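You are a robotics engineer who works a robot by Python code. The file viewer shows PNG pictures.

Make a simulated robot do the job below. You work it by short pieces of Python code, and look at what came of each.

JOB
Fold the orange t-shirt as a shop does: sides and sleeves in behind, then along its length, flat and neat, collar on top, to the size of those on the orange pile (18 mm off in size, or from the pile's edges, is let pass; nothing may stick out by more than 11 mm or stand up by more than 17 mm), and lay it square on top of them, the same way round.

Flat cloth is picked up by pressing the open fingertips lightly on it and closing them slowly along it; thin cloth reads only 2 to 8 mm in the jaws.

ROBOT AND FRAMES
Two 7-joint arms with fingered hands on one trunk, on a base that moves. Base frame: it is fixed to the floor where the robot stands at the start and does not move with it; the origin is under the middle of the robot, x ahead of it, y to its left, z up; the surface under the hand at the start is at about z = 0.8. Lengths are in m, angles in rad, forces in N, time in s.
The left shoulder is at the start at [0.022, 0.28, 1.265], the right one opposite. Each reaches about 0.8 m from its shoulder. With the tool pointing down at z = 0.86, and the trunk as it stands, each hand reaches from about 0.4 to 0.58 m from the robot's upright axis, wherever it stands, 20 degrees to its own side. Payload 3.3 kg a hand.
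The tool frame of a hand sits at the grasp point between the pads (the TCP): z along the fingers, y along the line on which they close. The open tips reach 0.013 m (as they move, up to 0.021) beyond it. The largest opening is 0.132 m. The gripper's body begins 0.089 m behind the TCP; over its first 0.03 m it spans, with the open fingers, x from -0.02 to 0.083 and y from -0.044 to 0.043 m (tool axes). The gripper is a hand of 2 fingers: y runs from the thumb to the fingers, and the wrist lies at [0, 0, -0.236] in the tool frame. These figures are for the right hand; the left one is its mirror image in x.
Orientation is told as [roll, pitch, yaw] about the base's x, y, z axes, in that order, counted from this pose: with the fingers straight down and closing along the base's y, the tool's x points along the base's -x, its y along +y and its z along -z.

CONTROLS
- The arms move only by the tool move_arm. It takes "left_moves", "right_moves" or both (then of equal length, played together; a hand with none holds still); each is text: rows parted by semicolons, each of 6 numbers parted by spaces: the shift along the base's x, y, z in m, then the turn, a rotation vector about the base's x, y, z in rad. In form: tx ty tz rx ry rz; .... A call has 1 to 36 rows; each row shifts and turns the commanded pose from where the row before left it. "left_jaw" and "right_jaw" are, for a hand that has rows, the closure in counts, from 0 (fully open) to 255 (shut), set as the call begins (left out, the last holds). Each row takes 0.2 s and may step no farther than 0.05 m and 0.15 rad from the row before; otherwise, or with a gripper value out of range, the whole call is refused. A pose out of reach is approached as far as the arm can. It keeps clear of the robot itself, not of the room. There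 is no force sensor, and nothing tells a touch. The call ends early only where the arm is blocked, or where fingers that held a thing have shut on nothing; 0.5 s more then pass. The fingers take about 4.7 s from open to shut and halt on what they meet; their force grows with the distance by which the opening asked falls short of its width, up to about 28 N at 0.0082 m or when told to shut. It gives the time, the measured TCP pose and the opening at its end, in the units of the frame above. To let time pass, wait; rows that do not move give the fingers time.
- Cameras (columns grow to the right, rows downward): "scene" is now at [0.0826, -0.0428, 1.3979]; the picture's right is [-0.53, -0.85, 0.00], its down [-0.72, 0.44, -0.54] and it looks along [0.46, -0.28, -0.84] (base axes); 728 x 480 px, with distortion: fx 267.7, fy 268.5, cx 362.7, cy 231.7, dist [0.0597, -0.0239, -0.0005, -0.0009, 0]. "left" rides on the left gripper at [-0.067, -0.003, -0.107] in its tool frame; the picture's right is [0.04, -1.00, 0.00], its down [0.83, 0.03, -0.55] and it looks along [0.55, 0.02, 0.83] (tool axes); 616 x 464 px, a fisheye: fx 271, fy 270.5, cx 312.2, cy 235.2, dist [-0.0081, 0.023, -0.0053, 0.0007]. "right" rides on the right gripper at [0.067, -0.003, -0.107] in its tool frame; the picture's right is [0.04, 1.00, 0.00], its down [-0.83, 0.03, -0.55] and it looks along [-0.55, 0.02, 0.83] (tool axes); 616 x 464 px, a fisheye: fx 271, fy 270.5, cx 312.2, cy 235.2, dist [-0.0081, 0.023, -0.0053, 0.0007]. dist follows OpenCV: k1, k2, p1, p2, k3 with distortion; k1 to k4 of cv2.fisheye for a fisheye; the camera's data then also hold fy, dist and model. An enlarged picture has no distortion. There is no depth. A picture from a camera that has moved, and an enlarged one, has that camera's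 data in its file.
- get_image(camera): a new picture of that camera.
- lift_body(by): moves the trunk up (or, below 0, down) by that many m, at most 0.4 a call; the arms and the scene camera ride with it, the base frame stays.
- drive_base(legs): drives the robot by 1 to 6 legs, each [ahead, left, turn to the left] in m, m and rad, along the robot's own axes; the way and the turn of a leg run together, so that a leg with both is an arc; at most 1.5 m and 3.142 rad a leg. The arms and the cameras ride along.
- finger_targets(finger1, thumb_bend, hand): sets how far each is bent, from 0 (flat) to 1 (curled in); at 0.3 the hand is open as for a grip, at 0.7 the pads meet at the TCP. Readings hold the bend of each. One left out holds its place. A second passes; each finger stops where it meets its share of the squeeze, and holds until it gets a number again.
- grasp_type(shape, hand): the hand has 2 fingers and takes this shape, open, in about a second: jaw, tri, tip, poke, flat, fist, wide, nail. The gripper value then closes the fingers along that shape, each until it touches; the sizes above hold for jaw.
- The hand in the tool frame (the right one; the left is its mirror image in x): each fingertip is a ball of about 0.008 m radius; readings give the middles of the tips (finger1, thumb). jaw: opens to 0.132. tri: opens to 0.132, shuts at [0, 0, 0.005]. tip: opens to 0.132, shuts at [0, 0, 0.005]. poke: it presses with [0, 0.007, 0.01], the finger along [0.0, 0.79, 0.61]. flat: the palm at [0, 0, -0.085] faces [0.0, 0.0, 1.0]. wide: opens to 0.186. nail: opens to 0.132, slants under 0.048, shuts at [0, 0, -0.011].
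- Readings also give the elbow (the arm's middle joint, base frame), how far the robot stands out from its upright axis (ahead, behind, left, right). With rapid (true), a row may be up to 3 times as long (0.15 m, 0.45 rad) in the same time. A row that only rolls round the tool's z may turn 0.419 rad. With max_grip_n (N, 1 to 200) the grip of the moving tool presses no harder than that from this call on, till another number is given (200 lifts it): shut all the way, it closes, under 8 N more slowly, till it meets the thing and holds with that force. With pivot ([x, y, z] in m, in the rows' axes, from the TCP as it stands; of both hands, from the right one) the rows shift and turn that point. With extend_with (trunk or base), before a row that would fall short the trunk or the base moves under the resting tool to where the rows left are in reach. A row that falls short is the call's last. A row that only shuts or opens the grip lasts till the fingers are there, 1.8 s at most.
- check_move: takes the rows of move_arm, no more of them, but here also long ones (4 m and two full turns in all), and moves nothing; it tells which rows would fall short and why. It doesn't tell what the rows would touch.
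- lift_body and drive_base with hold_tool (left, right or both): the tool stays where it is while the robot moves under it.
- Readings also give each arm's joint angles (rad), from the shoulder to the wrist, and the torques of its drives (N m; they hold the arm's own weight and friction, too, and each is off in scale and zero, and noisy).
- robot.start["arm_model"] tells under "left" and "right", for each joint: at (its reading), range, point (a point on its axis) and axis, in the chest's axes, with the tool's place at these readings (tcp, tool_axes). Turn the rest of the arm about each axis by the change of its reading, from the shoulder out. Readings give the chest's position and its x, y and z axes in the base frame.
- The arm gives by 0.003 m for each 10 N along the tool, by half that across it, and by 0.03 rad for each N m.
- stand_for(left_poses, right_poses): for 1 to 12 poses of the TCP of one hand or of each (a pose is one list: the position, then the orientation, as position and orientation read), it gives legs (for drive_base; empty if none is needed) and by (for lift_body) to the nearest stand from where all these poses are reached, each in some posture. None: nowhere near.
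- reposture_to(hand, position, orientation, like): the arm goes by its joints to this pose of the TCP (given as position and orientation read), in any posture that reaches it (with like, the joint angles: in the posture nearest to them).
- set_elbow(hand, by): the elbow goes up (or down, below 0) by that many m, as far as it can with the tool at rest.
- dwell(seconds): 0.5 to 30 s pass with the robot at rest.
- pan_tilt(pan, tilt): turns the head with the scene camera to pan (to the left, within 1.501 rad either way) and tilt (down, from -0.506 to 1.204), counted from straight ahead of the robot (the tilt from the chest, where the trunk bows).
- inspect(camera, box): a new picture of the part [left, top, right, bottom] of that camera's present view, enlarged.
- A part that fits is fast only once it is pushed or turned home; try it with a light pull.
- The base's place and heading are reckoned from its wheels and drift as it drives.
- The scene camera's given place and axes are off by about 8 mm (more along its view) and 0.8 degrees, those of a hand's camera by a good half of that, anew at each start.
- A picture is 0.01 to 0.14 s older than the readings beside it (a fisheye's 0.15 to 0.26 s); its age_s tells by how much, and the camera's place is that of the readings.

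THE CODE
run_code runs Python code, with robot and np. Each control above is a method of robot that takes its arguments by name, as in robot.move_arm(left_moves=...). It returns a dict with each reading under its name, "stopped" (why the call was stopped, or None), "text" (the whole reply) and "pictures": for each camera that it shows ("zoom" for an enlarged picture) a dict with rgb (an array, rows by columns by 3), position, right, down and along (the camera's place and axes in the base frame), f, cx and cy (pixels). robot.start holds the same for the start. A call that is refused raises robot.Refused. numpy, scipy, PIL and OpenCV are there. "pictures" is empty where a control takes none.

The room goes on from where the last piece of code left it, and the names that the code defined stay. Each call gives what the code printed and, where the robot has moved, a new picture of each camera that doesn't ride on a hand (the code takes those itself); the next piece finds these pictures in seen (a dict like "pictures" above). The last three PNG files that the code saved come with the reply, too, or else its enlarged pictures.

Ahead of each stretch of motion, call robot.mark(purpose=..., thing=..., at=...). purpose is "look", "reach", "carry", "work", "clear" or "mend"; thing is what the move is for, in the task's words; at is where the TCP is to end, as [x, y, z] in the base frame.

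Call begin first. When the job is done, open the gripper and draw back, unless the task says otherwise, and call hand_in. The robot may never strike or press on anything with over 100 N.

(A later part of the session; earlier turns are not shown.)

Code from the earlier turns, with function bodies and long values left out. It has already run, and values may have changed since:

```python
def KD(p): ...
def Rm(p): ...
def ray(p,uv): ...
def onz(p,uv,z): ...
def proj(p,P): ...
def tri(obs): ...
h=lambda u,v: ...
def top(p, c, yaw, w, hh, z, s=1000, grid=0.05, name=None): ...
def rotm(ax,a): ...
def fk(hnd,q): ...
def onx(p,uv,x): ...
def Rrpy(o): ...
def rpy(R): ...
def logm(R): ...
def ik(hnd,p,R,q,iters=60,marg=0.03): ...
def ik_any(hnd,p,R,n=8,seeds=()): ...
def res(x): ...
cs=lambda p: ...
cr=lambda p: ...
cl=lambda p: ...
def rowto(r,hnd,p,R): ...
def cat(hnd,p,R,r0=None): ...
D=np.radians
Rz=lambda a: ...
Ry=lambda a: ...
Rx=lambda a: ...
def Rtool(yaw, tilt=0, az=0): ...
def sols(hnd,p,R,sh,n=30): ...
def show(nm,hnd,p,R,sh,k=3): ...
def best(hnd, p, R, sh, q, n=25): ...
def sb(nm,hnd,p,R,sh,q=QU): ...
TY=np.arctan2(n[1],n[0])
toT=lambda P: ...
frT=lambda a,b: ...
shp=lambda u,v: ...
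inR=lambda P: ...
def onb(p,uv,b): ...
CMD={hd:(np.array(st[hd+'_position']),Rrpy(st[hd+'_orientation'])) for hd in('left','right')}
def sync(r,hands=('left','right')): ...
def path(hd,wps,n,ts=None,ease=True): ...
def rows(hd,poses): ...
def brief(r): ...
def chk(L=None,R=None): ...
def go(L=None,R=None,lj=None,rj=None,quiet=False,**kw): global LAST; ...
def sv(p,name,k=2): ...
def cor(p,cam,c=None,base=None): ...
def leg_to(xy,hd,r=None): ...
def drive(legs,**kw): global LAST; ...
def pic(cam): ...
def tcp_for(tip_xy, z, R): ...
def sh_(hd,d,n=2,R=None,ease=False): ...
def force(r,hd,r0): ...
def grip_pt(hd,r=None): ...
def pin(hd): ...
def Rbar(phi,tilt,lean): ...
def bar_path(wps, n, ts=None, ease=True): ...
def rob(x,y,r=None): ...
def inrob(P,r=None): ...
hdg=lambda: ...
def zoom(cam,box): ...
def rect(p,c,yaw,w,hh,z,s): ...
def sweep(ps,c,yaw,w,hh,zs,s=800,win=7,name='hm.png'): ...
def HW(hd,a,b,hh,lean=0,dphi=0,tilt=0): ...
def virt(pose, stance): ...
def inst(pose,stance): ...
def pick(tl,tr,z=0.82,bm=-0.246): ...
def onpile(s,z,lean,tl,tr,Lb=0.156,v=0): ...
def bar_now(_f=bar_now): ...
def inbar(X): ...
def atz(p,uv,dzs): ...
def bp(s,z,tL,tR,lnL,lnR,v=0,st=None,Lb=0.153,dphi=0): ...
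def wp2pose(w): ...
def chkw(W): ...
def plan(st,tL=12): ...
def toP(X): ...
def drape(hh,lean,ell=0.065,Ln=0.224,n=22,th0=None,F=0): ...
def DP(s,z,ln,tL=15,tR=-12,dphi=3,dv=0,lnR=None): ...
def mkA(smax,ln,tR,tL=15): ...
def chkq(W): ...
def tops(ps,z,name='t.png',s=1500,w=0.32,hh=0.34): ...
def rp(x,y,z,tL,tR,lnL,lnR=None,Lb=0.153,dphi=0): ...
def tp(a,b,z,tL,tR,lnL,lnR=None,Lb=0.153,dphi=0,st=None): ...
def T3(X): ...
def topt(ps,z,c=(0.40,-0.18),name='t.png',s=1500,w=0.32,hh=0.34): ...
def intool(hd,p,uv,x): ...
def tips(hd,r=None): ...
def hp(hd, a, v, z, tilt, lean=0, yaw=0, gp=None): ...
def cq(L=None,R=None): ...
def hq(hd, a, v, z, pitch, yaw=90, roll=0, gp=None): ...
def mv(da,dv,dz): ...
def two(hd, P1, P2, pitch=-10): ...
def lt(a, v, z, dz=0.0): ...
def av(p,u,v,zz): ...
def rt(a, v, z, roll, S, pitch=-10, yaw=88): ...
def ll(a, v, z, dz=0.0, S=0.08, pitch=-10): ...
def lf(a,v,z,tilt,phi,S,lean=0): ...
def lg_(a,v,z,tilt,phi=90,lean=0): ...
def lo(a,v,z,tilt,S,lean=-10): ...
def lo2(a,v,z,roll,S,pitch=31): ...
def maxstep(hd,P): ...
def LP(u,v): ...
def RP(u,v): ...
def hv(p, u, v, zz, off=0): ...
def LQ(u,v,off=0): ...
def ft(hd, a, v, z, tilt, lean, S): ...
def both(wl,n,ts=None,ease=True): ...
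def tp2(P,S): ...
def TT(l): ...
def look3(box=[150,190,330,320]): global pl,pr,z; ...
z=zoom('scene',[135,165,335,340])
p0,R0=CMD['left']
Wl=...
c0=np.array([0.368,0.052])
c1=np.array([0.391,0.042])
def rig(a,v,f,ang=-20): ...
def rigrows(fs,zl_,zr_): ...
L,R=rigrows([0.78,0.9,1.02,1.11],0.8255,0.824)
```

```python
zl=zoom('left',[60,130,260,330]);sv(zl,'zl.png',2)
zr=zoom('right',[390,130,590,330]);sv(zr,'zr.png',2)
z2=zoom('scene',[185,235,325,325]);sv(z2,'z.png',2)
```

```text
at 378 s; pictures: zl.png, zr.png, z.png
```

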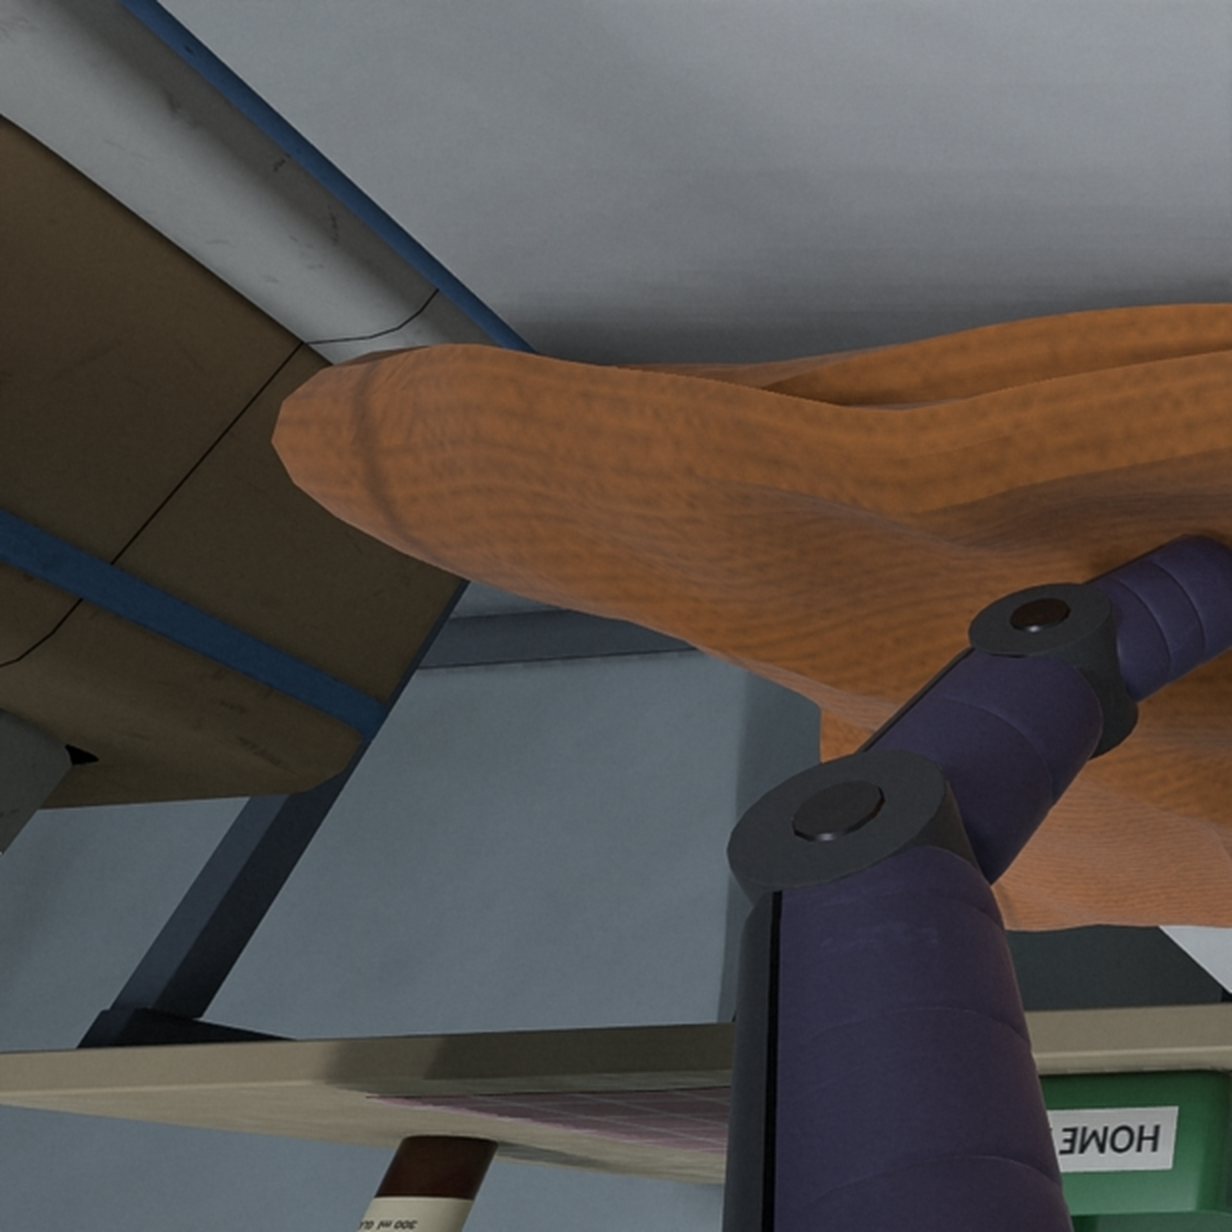

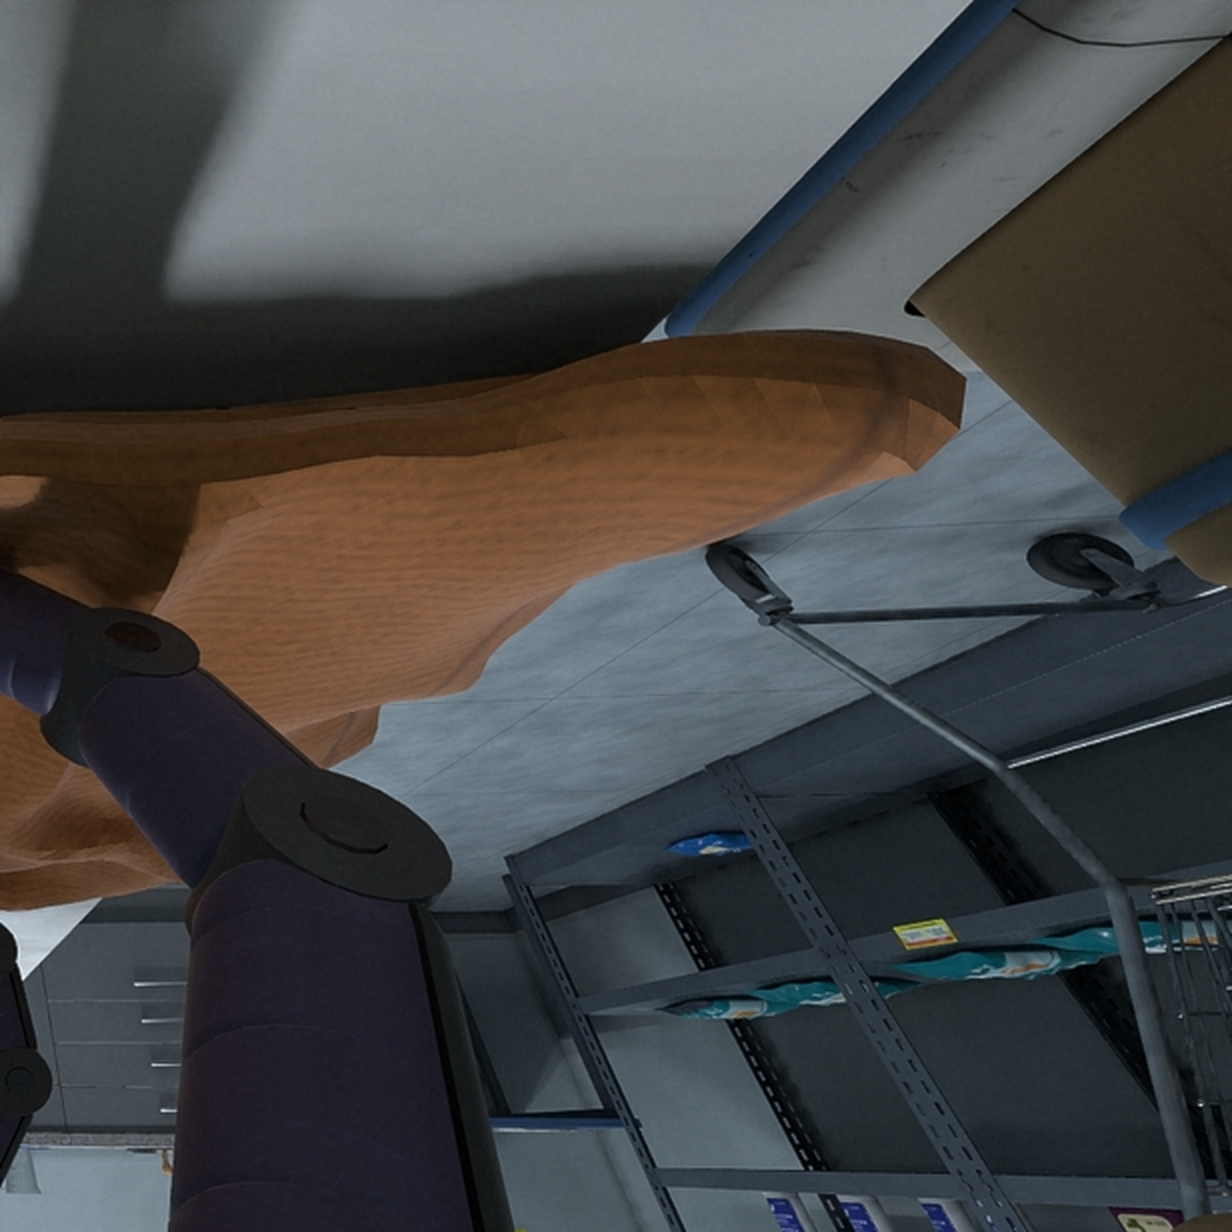

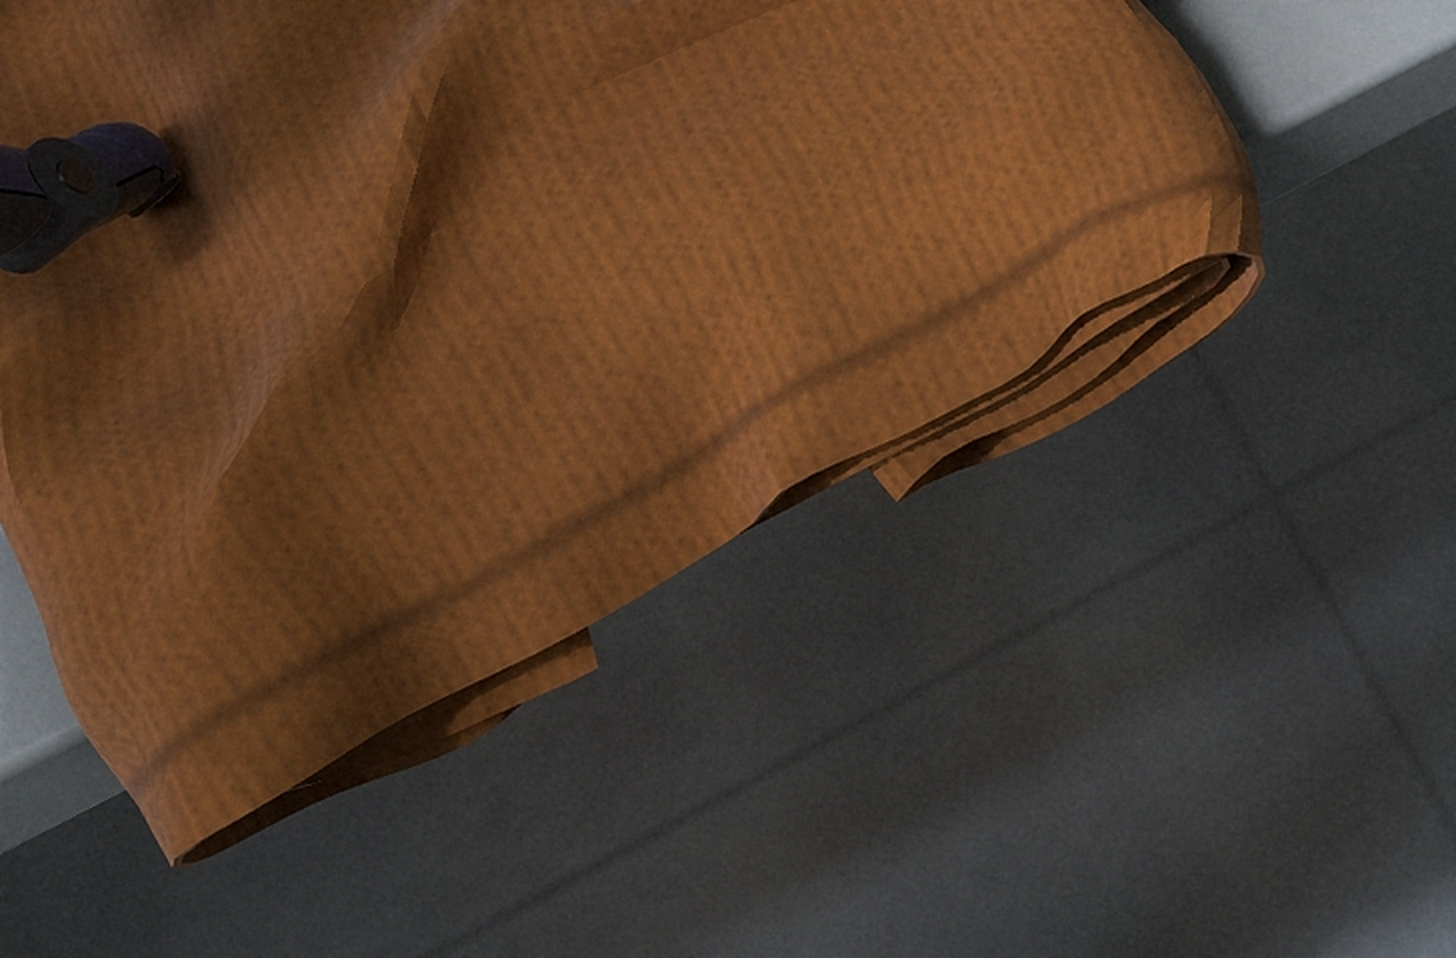

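```python
print(TT([(z2,h(175,867)),(zl,h(272,440))]),TT([(z2,h(130,787)),(zl,h(362,420))]))
print(TT([(z2,h(1265,270)),(zr,h(965,380))]),TT([(z2,h(1213,254)),(zr,h(917,472))]))
def hpb(a,z_,ln,vl=0.112,vr=-0.049,tl=24,tr=-26):
    return hp('left',a,vl,z_,tl,ln,0),hp('right',a,vr,z_,tr,ln,0)
def bp2(wl,n,ts=None,ease=True,**kw):
    ws=[hpb(*w,**kw) for w in wl]
    return path('left',[w[0] for w in ws],n,ts,ease),path('right',[w[1] for w in ws],n,ts,ease)
L,R=bp2([(0.405,0.852,3),(0.33,0.868,24),(0.268,0.848,46),(0.262,0.812,55)],15,ts=[2.5,7,11.5,15])
print(maxstep('left',L),maxstep('right',R),cq(L,R))
for l,r_ in zip(L,R): print(tp2(l,0.075),tp2(r_,0.075))
```

```text
(array([ 0.2657, -0.0568,  0.81  ]), 0.81, array([0.0012, 0.0012])) (array([ 0.2814, -0.0539,  0.8108]), 0.8108, array([0.0011, 0.0011]))
(array([ 0.2731, -0.2417,  0.8114]), 0.8114, array([0.0001, 0.0001])) (array([ 0.2762, -0.2347,  0.8192]), 0.8192, array([0.0003, 0.0003]))
[0.025 0.104] [0.024 0.104] left hand would fall short: row 10, 11, 12 (row 10: joint 4 at its end (1 is at the shoulder); short by 0.014 m and 0.07 rad; another posture of the arm reaches the last  | right hand would fall short: row 11, 12, 13, 14, 15 (row 11: joint 4 at its end (1 is at the shoulder); short by 0.005 m and 0.052 rad; another posture of the arm reaches
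([0.451, -0.078, 0.834], [0.376, -0.076, 0.833]) ([0.454, -0.226, 0.833], [0.379, -0.219, 0.832])
([0.448, -0.074, 0.844], [0.373, -0.073, 0.842]) ([0.45, -0.227, 0.844], [0.375, -0.223, 0.842])
([0.443, -0.069, 0.853], [0.368, -0.069, 0.849]) ([0.444, -0.229, 0.853], [0.369, -0.228, 0.849])
([0.434, -0.065, 0.861], [0.36, -0.065, 0.852]) ([0.432, -0.231, 0.861], [0.358, -0.231, 0.852])
([0.415, -0.065, 0.87], [0.341, -0.065, 0.854]) ([0.413, -0.231, 0.87], [0.34, -0.231, 0.854])
([0.39, -0.067, 0.878], [0.319, -0.067, 0.855]) ([0.389, -0.23, 0.878], [0.318, -0.23, 0.855])
([0.366, -0.068, 0.883], [0.297, -0.068, 0.853]) ([0.366, -0.229, 0.883], [0.297, -0.229, 0.853])
([0.344, -0.068, 0.885], [0.279, -0.068, 0.848]) ([0.344, -0.229, 0.885], [0.279, -0.229, 0.848])
([0.322, -0.068, 0.883], [0.26, -0.068, 0.84]) ([0.322, -0.229, 0.883], [0.26, -0.229, 0.84])
([0.303, -0.068, 0.879], [0.247, -0.068, 0.83]) ([0.303, -0.229, 0.879], [0.247, -0.229, 0.83])
([0.294, -0.068, 0.874], [0.242, -0.068, 0.82]) ([0.294, -0.229, 0.874], [0.242, -0.229, 0.82])
([0.29, -0.068, 0.867], [0.24, -0.068, 0.811]) ([0.29, -0.229, 0.867], [0.24, -0.229, 0.811])
([0.287, -0.068, 0.859], [0.24, -0.068, 0.8]) ([0.287, -0.229, 0.859], [0.24, -0.229, 0.8])
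([0.285, -0.068, 0.85], [0.24, -0.068, 0.79]) ([0.285, -0.229, 0.85], [0.24, -0.229, 0.79])
([0.284, -0.068, 0.843], [0.24, -0.068, 0.781]) ([0.284, -0.229, 0.843], [0.24, -0.229, 0.781])
at 378 s; pictures: scene
```

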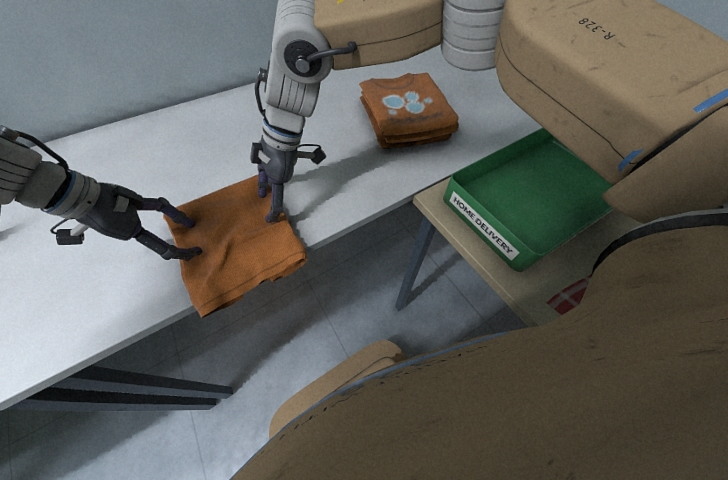

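```python
VL,VR=0.110,-0.046
def hpb(a,z_,ln,o=0,tl=24,tr=-26):
    return hp('left',a,VL+o,z_,tl,ln,0),hp('right',a,VR-o,z_,tr,ln,0)
L,R=bp2([(0.405,0.852,3,0),(0.345,0.866,24,0.018),(0.296,0.846,46,0.036),(0.291,0.817,55,0.033),(0.295,0.814,55,0.0)],18,ts=[2.5,6.5,10.5,14,18])
print(maxstep('left',L),maxstep('right',R),cq(L,R))
for l,r_ in zip(L,R): print(tp2(l,0.075),tp2(r_,0.075))
```

```text
[0.021 0.117] [0.021 0.117] left hand would fall short: row 10 (row 10: joint 4 at its end (1 is at the shoulder); short by 0.004 m and 0.035 rad; another posture of the arm reaches the last pose; w | right hand would fall short: row 11, 12, 13 (row 11: the arm can't take that pose from this posture; short by 0.004 m and 0.017 rad; another posture of the arm reaches th
([0.451, -0.08, 0.834], [0.376, -0.078, 0.833]) ([0.454, -0.224, 0.833], [0.379, -0.217, 0.832])
([0.448, -0.076, 0.844], [0.373, -0.075, 0.842]) ([0.45, -0.225, 0.843], [0.375, -0.22, 0.841])
([0.444, -0.071, 0.852], [0.369, -0.071, 0.849]) ([0.444, -0.226, 0.852], [0.369, -0.225, 0.849])
([0.436, -0.066, 0.86], [0.361, -0.066, 0.851]) ([0.435, -0.229, 0.86], [0.361, -0.229, 0.851])
([0.419, -0.062, 0.869], [0.346, -0.062, 0.853]) ([0.419, -0.233, 0.869], [0.345, -0.233, 0.853])
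([0.398, -0.057, 0.876], [0.327, -0.057, 0.853]) ([0.398, -0.239, 0.876], [0.327, -0.239, 0.853])
([0.378, -0.052, 0.881], [0.31, -0.052, 0.851]) ([0.378, -0.244, 0.881], [0.31, -0.244, 0.851])
([0.358, -0.045, 0.882], [0.294, -0.045, 0.844]) ([0.358, -0.251, 0.882], [0.294, -0.251, 0.844])
([0.338, -0.037, 0.879], [0.279, -0.037, 0.833]) ([0.338, -0.258, 0.879], [0.278, -0.258, 0.833])
([0.324, -0.034, 0.874], [0.27, -0.034, 0.821]) ([0.324, -0.262, 0.874], [0.27, -0.262, 0.821])
([0.319, -0.035, 0.866], [0.269, -0.035, 0.81]) ([0.319, -0.262, 0.866], [0.269, -0.262, 0.81])
([0.316, -0.036, 0.855], [0.269, -0.036, 0.796]) ([0.316, -0.261, 0.855], [0.269, -0.261, 0.796])
([0.313, -0.037, 0.848], [0.27, -0.037, 0.787]) ([0.313, -0.26, 0.848], [0.269, -0.26, 0.787])
([0.312, -0.039, 0.847], [0.269, -0.039, 0.785]) ([0.312, -0.256, 0.847], [0.269, -0.256, 0.785])
([0.312, -0.046, 0.846], [0.269, -0.046, 0.784]) ([0.313, -0.25, 0.846], [0.27, -0.25, 0.784])
([0.313, -0.054, 0.845], [0.27, -0.054, 0.784]) ([0.314, -0.242, 0.845], [0.271, -0.242, 0.784])
([0.315, -0.063, 0.845], [0.272, -0.063, 0.783]) ([0.315, -0.233, 0.845], [0.272, -0.233, 0.783])
([0.317, -0.07, 0.845], [0.273, -0.07, 0.783]) ([0.317, -0.226, 0.845], [0.273, -0.226, 0.783])
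at 378 s; pictures: scene
```

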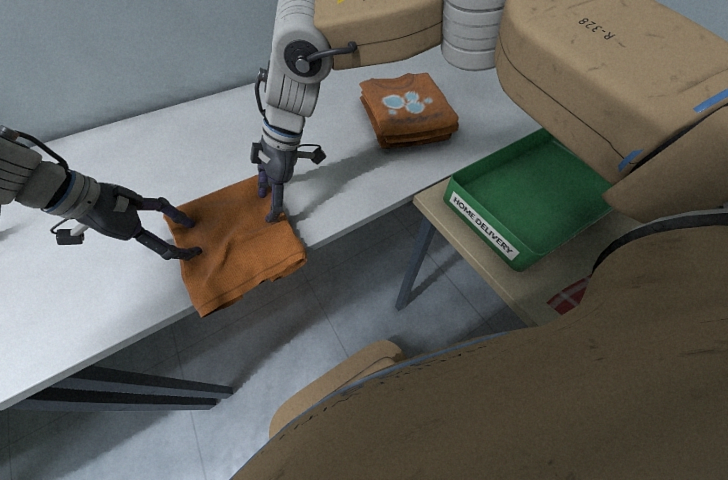

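```python
robot.mark(purpose='reach',thing='orange t-shirt',at=[float(x) for x in hpb(0.295,0.814,55)[1][0]])
r=robot.lift_body(by=0.035);LAST=r;sync(r);brief(r)
print(tips('left'),tips('right'))
L,R=bp2([(0.352,0.866,22,0.018),(0.296,0.846,46,0.036),(0.291,0.817,55,0.033),(0.295,0.814,55,0.0)],16,ts=[4.5,9,12.5,16.5])
print(maxstep('left',L),maxstep('right',R),cq(L,R))
for l,r_ in zip(L,R): print(tp2(l,0.075),tp2(r_,0.075))
```

```text
t 378.6 stopped None base [-0.1329, -0.136, -0.39] chest [-0.1242, -0.1412, 1.1618]
  left [0.3512, -0.2362, 0.8631] T [ 0.4158 -0.0789] err [0. 0. 0.] 0.000 gap 0.05 
     q [1.655, 0.253, -1.749, 1.096, -1.124, 0.4, -0.696] tau [17.18, -1.19, 6.19, -0.73, 0.43, 0.36, 0.09] 
     tips [[0.0006, 0.0319, 0.0051], [-0.0005, -0.0326, 0.0035]] [0.55, 0.54]
  right [0.2986, -0.369, 0.8608] T [ 0.4197 -0.2217] err [0. 0. 0.] 0.000 gap 0.0484 
     q [1.583, 0.234, -1.621, 1.185, -1.101, 0.199, -0.44] tau [16.65, -1.04, 5.01, 0.45, 0.44, 0.05, 0.05] 
     tips [[0.0002, 0.0312, 0.0051], [-0.0004, -0.0336, 0.0051]] [0.55, 0.55]
[[0.3838, -0.0802, 0.8588], [0.4483, -0.0812, 0.8596]] [[0.389, -0.2158, 0.8561], [0.4534, -0.2233, 0.8564]]
[0.021 0.117] [0.021 0.117] right hand would fall short: row 9 (row 9: the arm can't take that pose from this posture; short by 0.003 m and 0.035 rad; another posture of the arm reaches the last pos
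([0.443, -0.077, 0.863], [0.369, -0.075, 0.859]) ([0.447, -0.227, 0.862], [0.372, -0.219, 0.857])
([0.431, -0.071, 0.868], [0.357, -0.069, 0.859]) ([0.434, -0.231, 0.867], [0.36, -0.225, 0.858])
([0.418, -0.065, 0.873], [0.344, -0.063, 0.857]) ([0.419, -0.236, 0.872], [0.346, -0.231, 0.857])
([0.402, -0.058, 0.877], [0.33, -0.057, 0.855]) ([0.403, -0.24, 0.876], [0.331, -0.238, 0.855])
([0.386, -0.052, 0.88], [0.317, -0.052, 0.852]) ([0.386, -0.244, 0.88], [0.317, -0.244, 0.852])
([0.366, -0.045, 0.882], [0.3, -0.045, 0.846]) ([0.366, -0.251, 0.882], [0.3, -0.251, 0.846])
([0.345, -0.038, 0.88], [0.284, -0.038, 0.836]) ([0.345, -0.257, 0.88], [0.283, -0.257, 0.836])
([0.328, -0.034, 0.876], [0.272, -0.034, 0.825]) ([0.328, -0.261, 0.876], [0.272, -0.261, 0.825])
([0.32, -0.035, 0.87], [0.269, -0.035, 0.815]) ([0.32, -0.262, 0.87], [0.27, -0.262, 0.815])
([0.317, -0.036, 0.858], [0.269, -0.036, 0.801]) ([0.317, -0.261, 0.858], [0.269, -0.261, 0.801])
([0.314, -0.036, 0.849], [0.27, -0.036, 0.789]) ([0.314, -0.26, 0.849], [0.269, -0.26, 0.789])
([0.312, -0.038, 0.847], [0.269, -0.038, 0.786]) ([0.312, -0.257, 0.847], [0.269, -0.257, 0.786])
([0.312, -0.045, 0.846], [0.269, -0.045, 0.784]) ([0.312, -0.251, 0.846], [0.269, -0.251, 0.784])
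([0.313, -0.053, 0.845], [0.27, -0.053, 0.784]) ([0.314, -0.242, 0.845], [0.271, -0.242, 0.784])
([0.315, -0.062, 0.845], [0.272, -0.062, 0.783]) ([0.315, -0.234, 0.845], [0.272, -0.234, 0.783])
([0.317, -0.07, 0.845], [0.273, -0.07, 0.783]) ([0.317, -0.226, 0.845], [0.273, -0.226, 0.783])
at 379 s; pictures: scene
```

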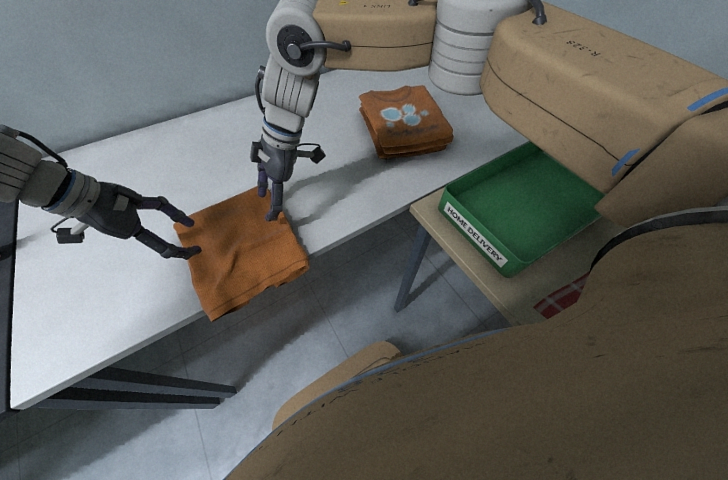

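```python
for nm,(wl,n,ts) in {'A':([(0.352,0.866,22,0.018),(0.296,0.846,46,0.036),(0.291,0.817,55,0.033),(0.295,0.814,55,0.0)],20,[4.5,10,14,18]),
 'B':([(0.355,0.866,18,0.018),(0.303,0.846,38,0.034),(0.295,0.816,50,0.033),(0.296,0.813,55,0.0)],17,[4,8.5,12.5,17]),
 'C':([(0.36,0.868,28,0.018),(0.303,0.85,50,0.034),(0.294,0.817,55,0.033),(0.295,0.814,55,0.0)],18,[5,10,14,18])}.items():
    L,R=bp2(wl,n,ts);print(nm,maxstep('right',R),cq(L,R))
```

```text
A [0.015 0.084] right hand would fall short: row 12 (row 12: the arm can't take that pose from this posture; short by 0.006 m and 0.035 rad; another posture of the arm reaches the last p
B [0.018 0.094] right hand would fall short: row 11 (row 11: the arm can't take that pose from this posture; short by 0.008 m and 0.052 rad; another posture of the arm reaches the last p
C [0.018 0.106] right hand would fall short: row 10, 11 (row 10: the arm can't take that pose from this posture; short by 0.008 m and 0.052 rad; another posture of the arm reaches the la
at 379 s; pictures: scene
```

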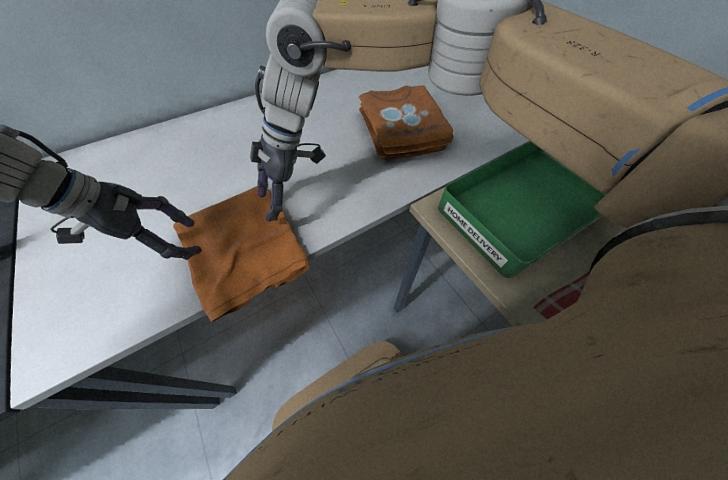

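```python
print(robot.check_move(right_moves=rows('right',R))['text'])
for tr in (-18,-22,-30,-35):
  for ln in (48,55):
    L,R=bp2([(0.352,0.866,22,0.018),(0.298,0.846,ln-9,0.034),(0.291,0.817,ln,0.032),(0.295,0.814,ln,0.0)],17,[4.5,9,12.5,16.5],tr=tr);print(tr,ln,cq(None,R)[:150])
```

```text
right hand would fall short: row 10, 11 (row 10: the arm can't take that pose from this posture; short by 0.008 m and 0.052 rad; another posture of the arm reaches the last pose; with extend_with the robot looks for a place from which the rows are in reach)
right fingertips at the last pose, as now bent (base frame): [[0.165, -0.316, 0.789], [0.2, -0.331, 0.843]]
-18 48 right hand would fall short: row 12, 13 (row 12: joint 5 at its end (1 is at the shoulder); short by 0.006 m and 0.035 rad; another posture of the arm
-18 55 right hand would fall short: row 10, 11, 12, 13 (row 10: joint 5 at its end (1 is at the shoulder); short by 0.008 m and 0.052 rad; another posture of
-22 48 every row is in reach
-22 55 every row is in reach
-30 48 every row is in reach
-30 55 every row is in reach
-35 48 every row is in reach
-35 55 every row is in reach
at 379 s; pictures: scene
```

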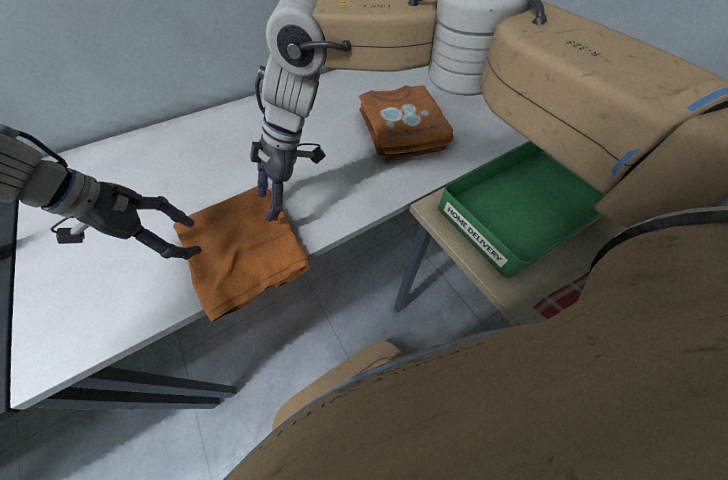

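```python
TR=-31
L,R=bp2([(0.352,0.866,22,0.018),(0.298,0.846,46,0.034),(0.291,0.817,55,0.032),(0.296,0.814,55,0.0)],17,[4.5,9,12.5,16.5],tr=TR);print(cq(L,R))
r=go(L,R,143,143);print(tips('left'),tips('right'))
look3([150,200,350,340])
```

```text
every row is in reach
t 382.5 stopped None base [-0.1329, -0.136, -0.39] chest [-0.1273, -0.14, 1.1618]
  left [0.2416, -0.1776, 0.8176] T [ 0.292  -0.0682] err [-0.0003 -0.0001  0.001 ] 0.006 gap 0.0576 
     q [0.4, 0.714, -1.473, 2.285, 0.756, -0.895, -2.531] tau [6.66, 2.03, 4.2, 5.22, 0.43, 0.73, 0.04] 
     tips [[0.0, 0.037, 0.0044], [-0.0007, -0.0376, 0.0039]] [0.53, 0.52]
  right [0.1782, -0.3246, 0.8172] T [ 0.2916 -0.2282] err [-0.0007  0.0007  0.0007] 0.005 gap 0.0576 
     q [0.487, 0.625, -1.55, 2.208, 0.682, -0.862, -2.402] tau [5.43, -0.08, 2.97, 5.27, 0.46, 0.51, -0.03] 
     tips [[-0.0003, 0.037, 0.0043], [0.0, -0.0377, 0.0054]] [0.52, 0.53]
[[0.2741, -0.0699, 0.785], [0.3167, -0.0691, 0.8462]] [[0.2733, -0.2258, 0.7849], [0.317, -0.2255, 0.8454]]
at 382 s; pictures: scene, lr.png, z.png
```

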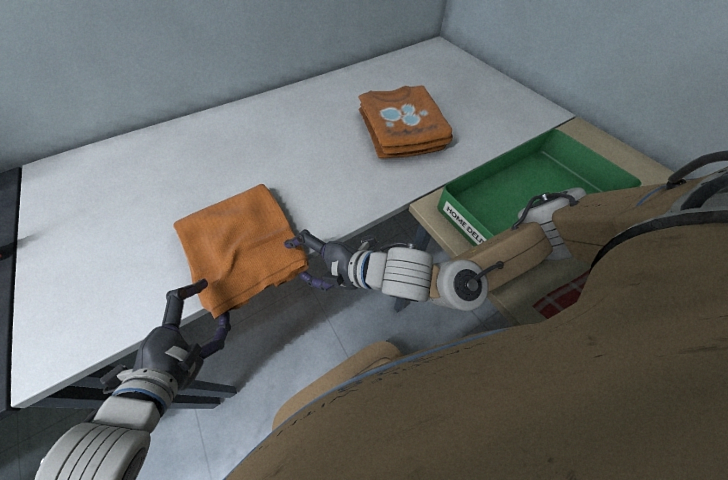

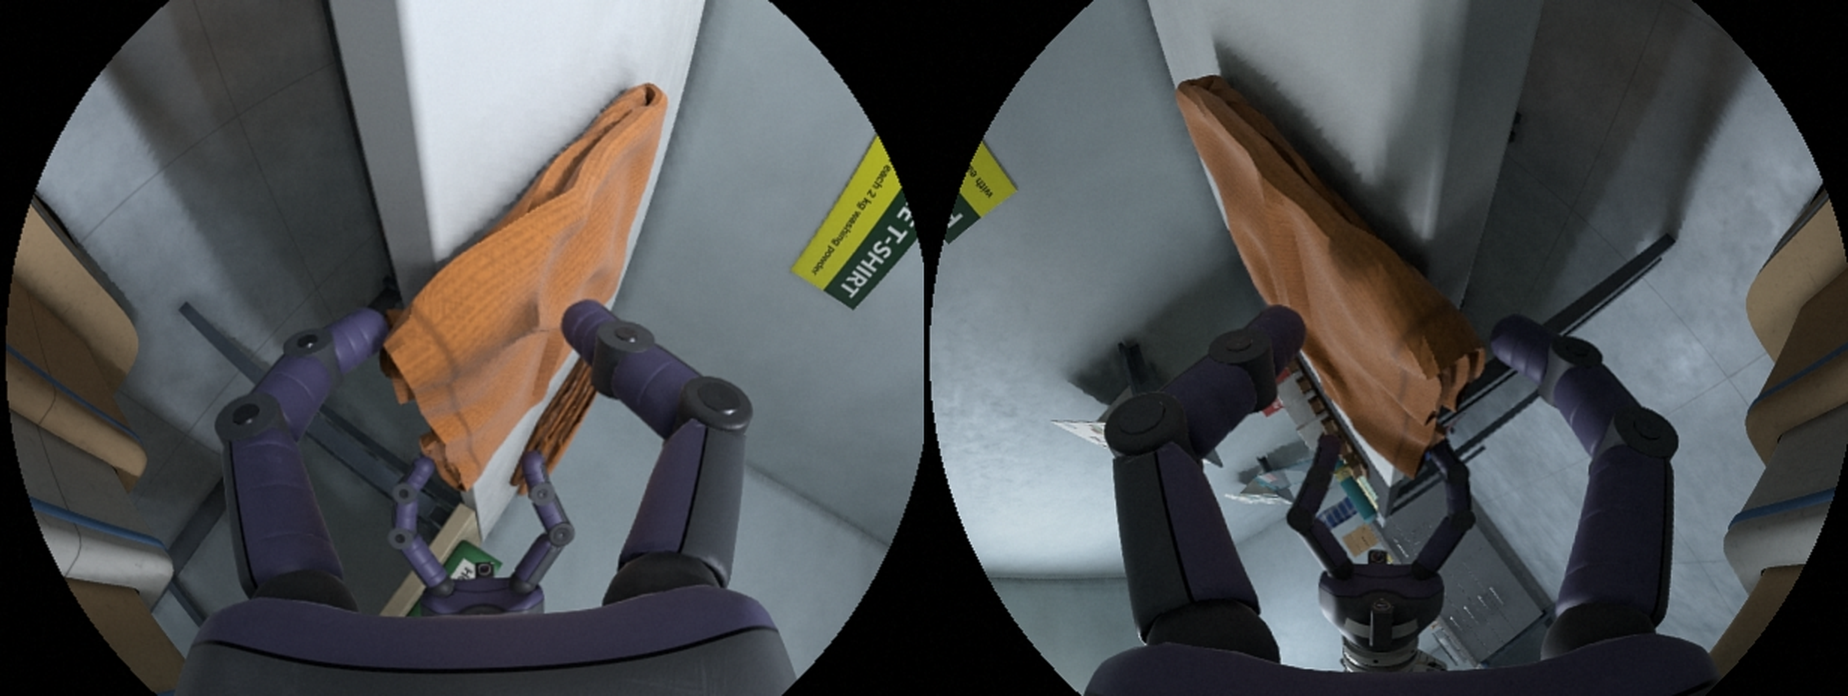

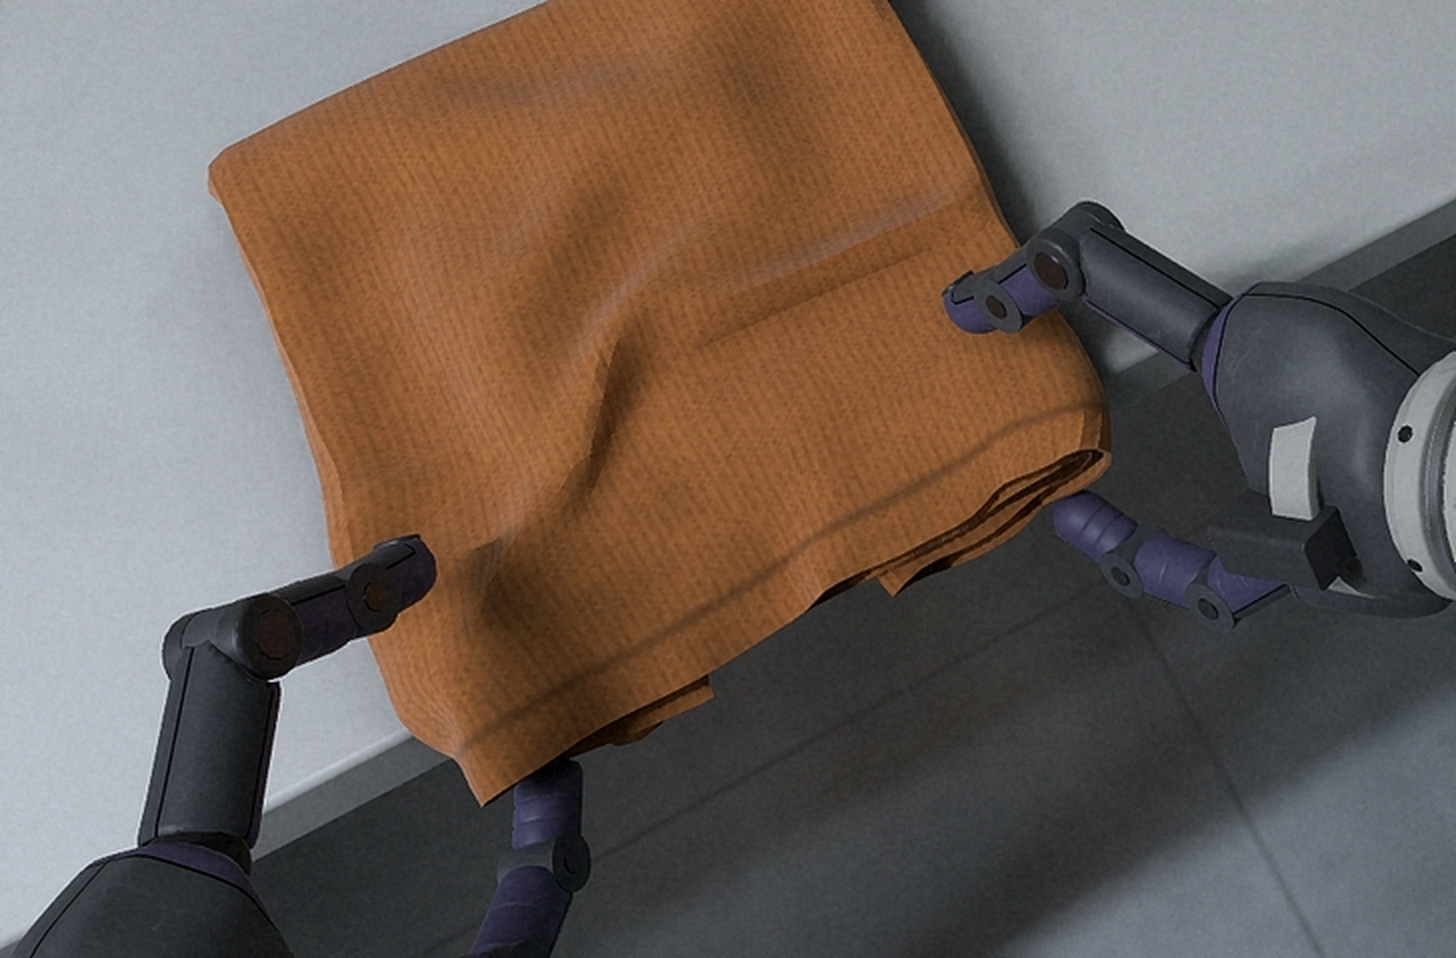

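```python
zl=zoom('left',[210,160,400,350]);sv(zl,'zl.png',2)
zr=zoom('right',[260,160,450,350]);sv(zr,'zr.png',2)
z2=zoom('scene',[190,240,330,335]);sv(z2,'z.png',2)
```

```text
at 382 s; pictures: zl.png, zr.png, z.png
```

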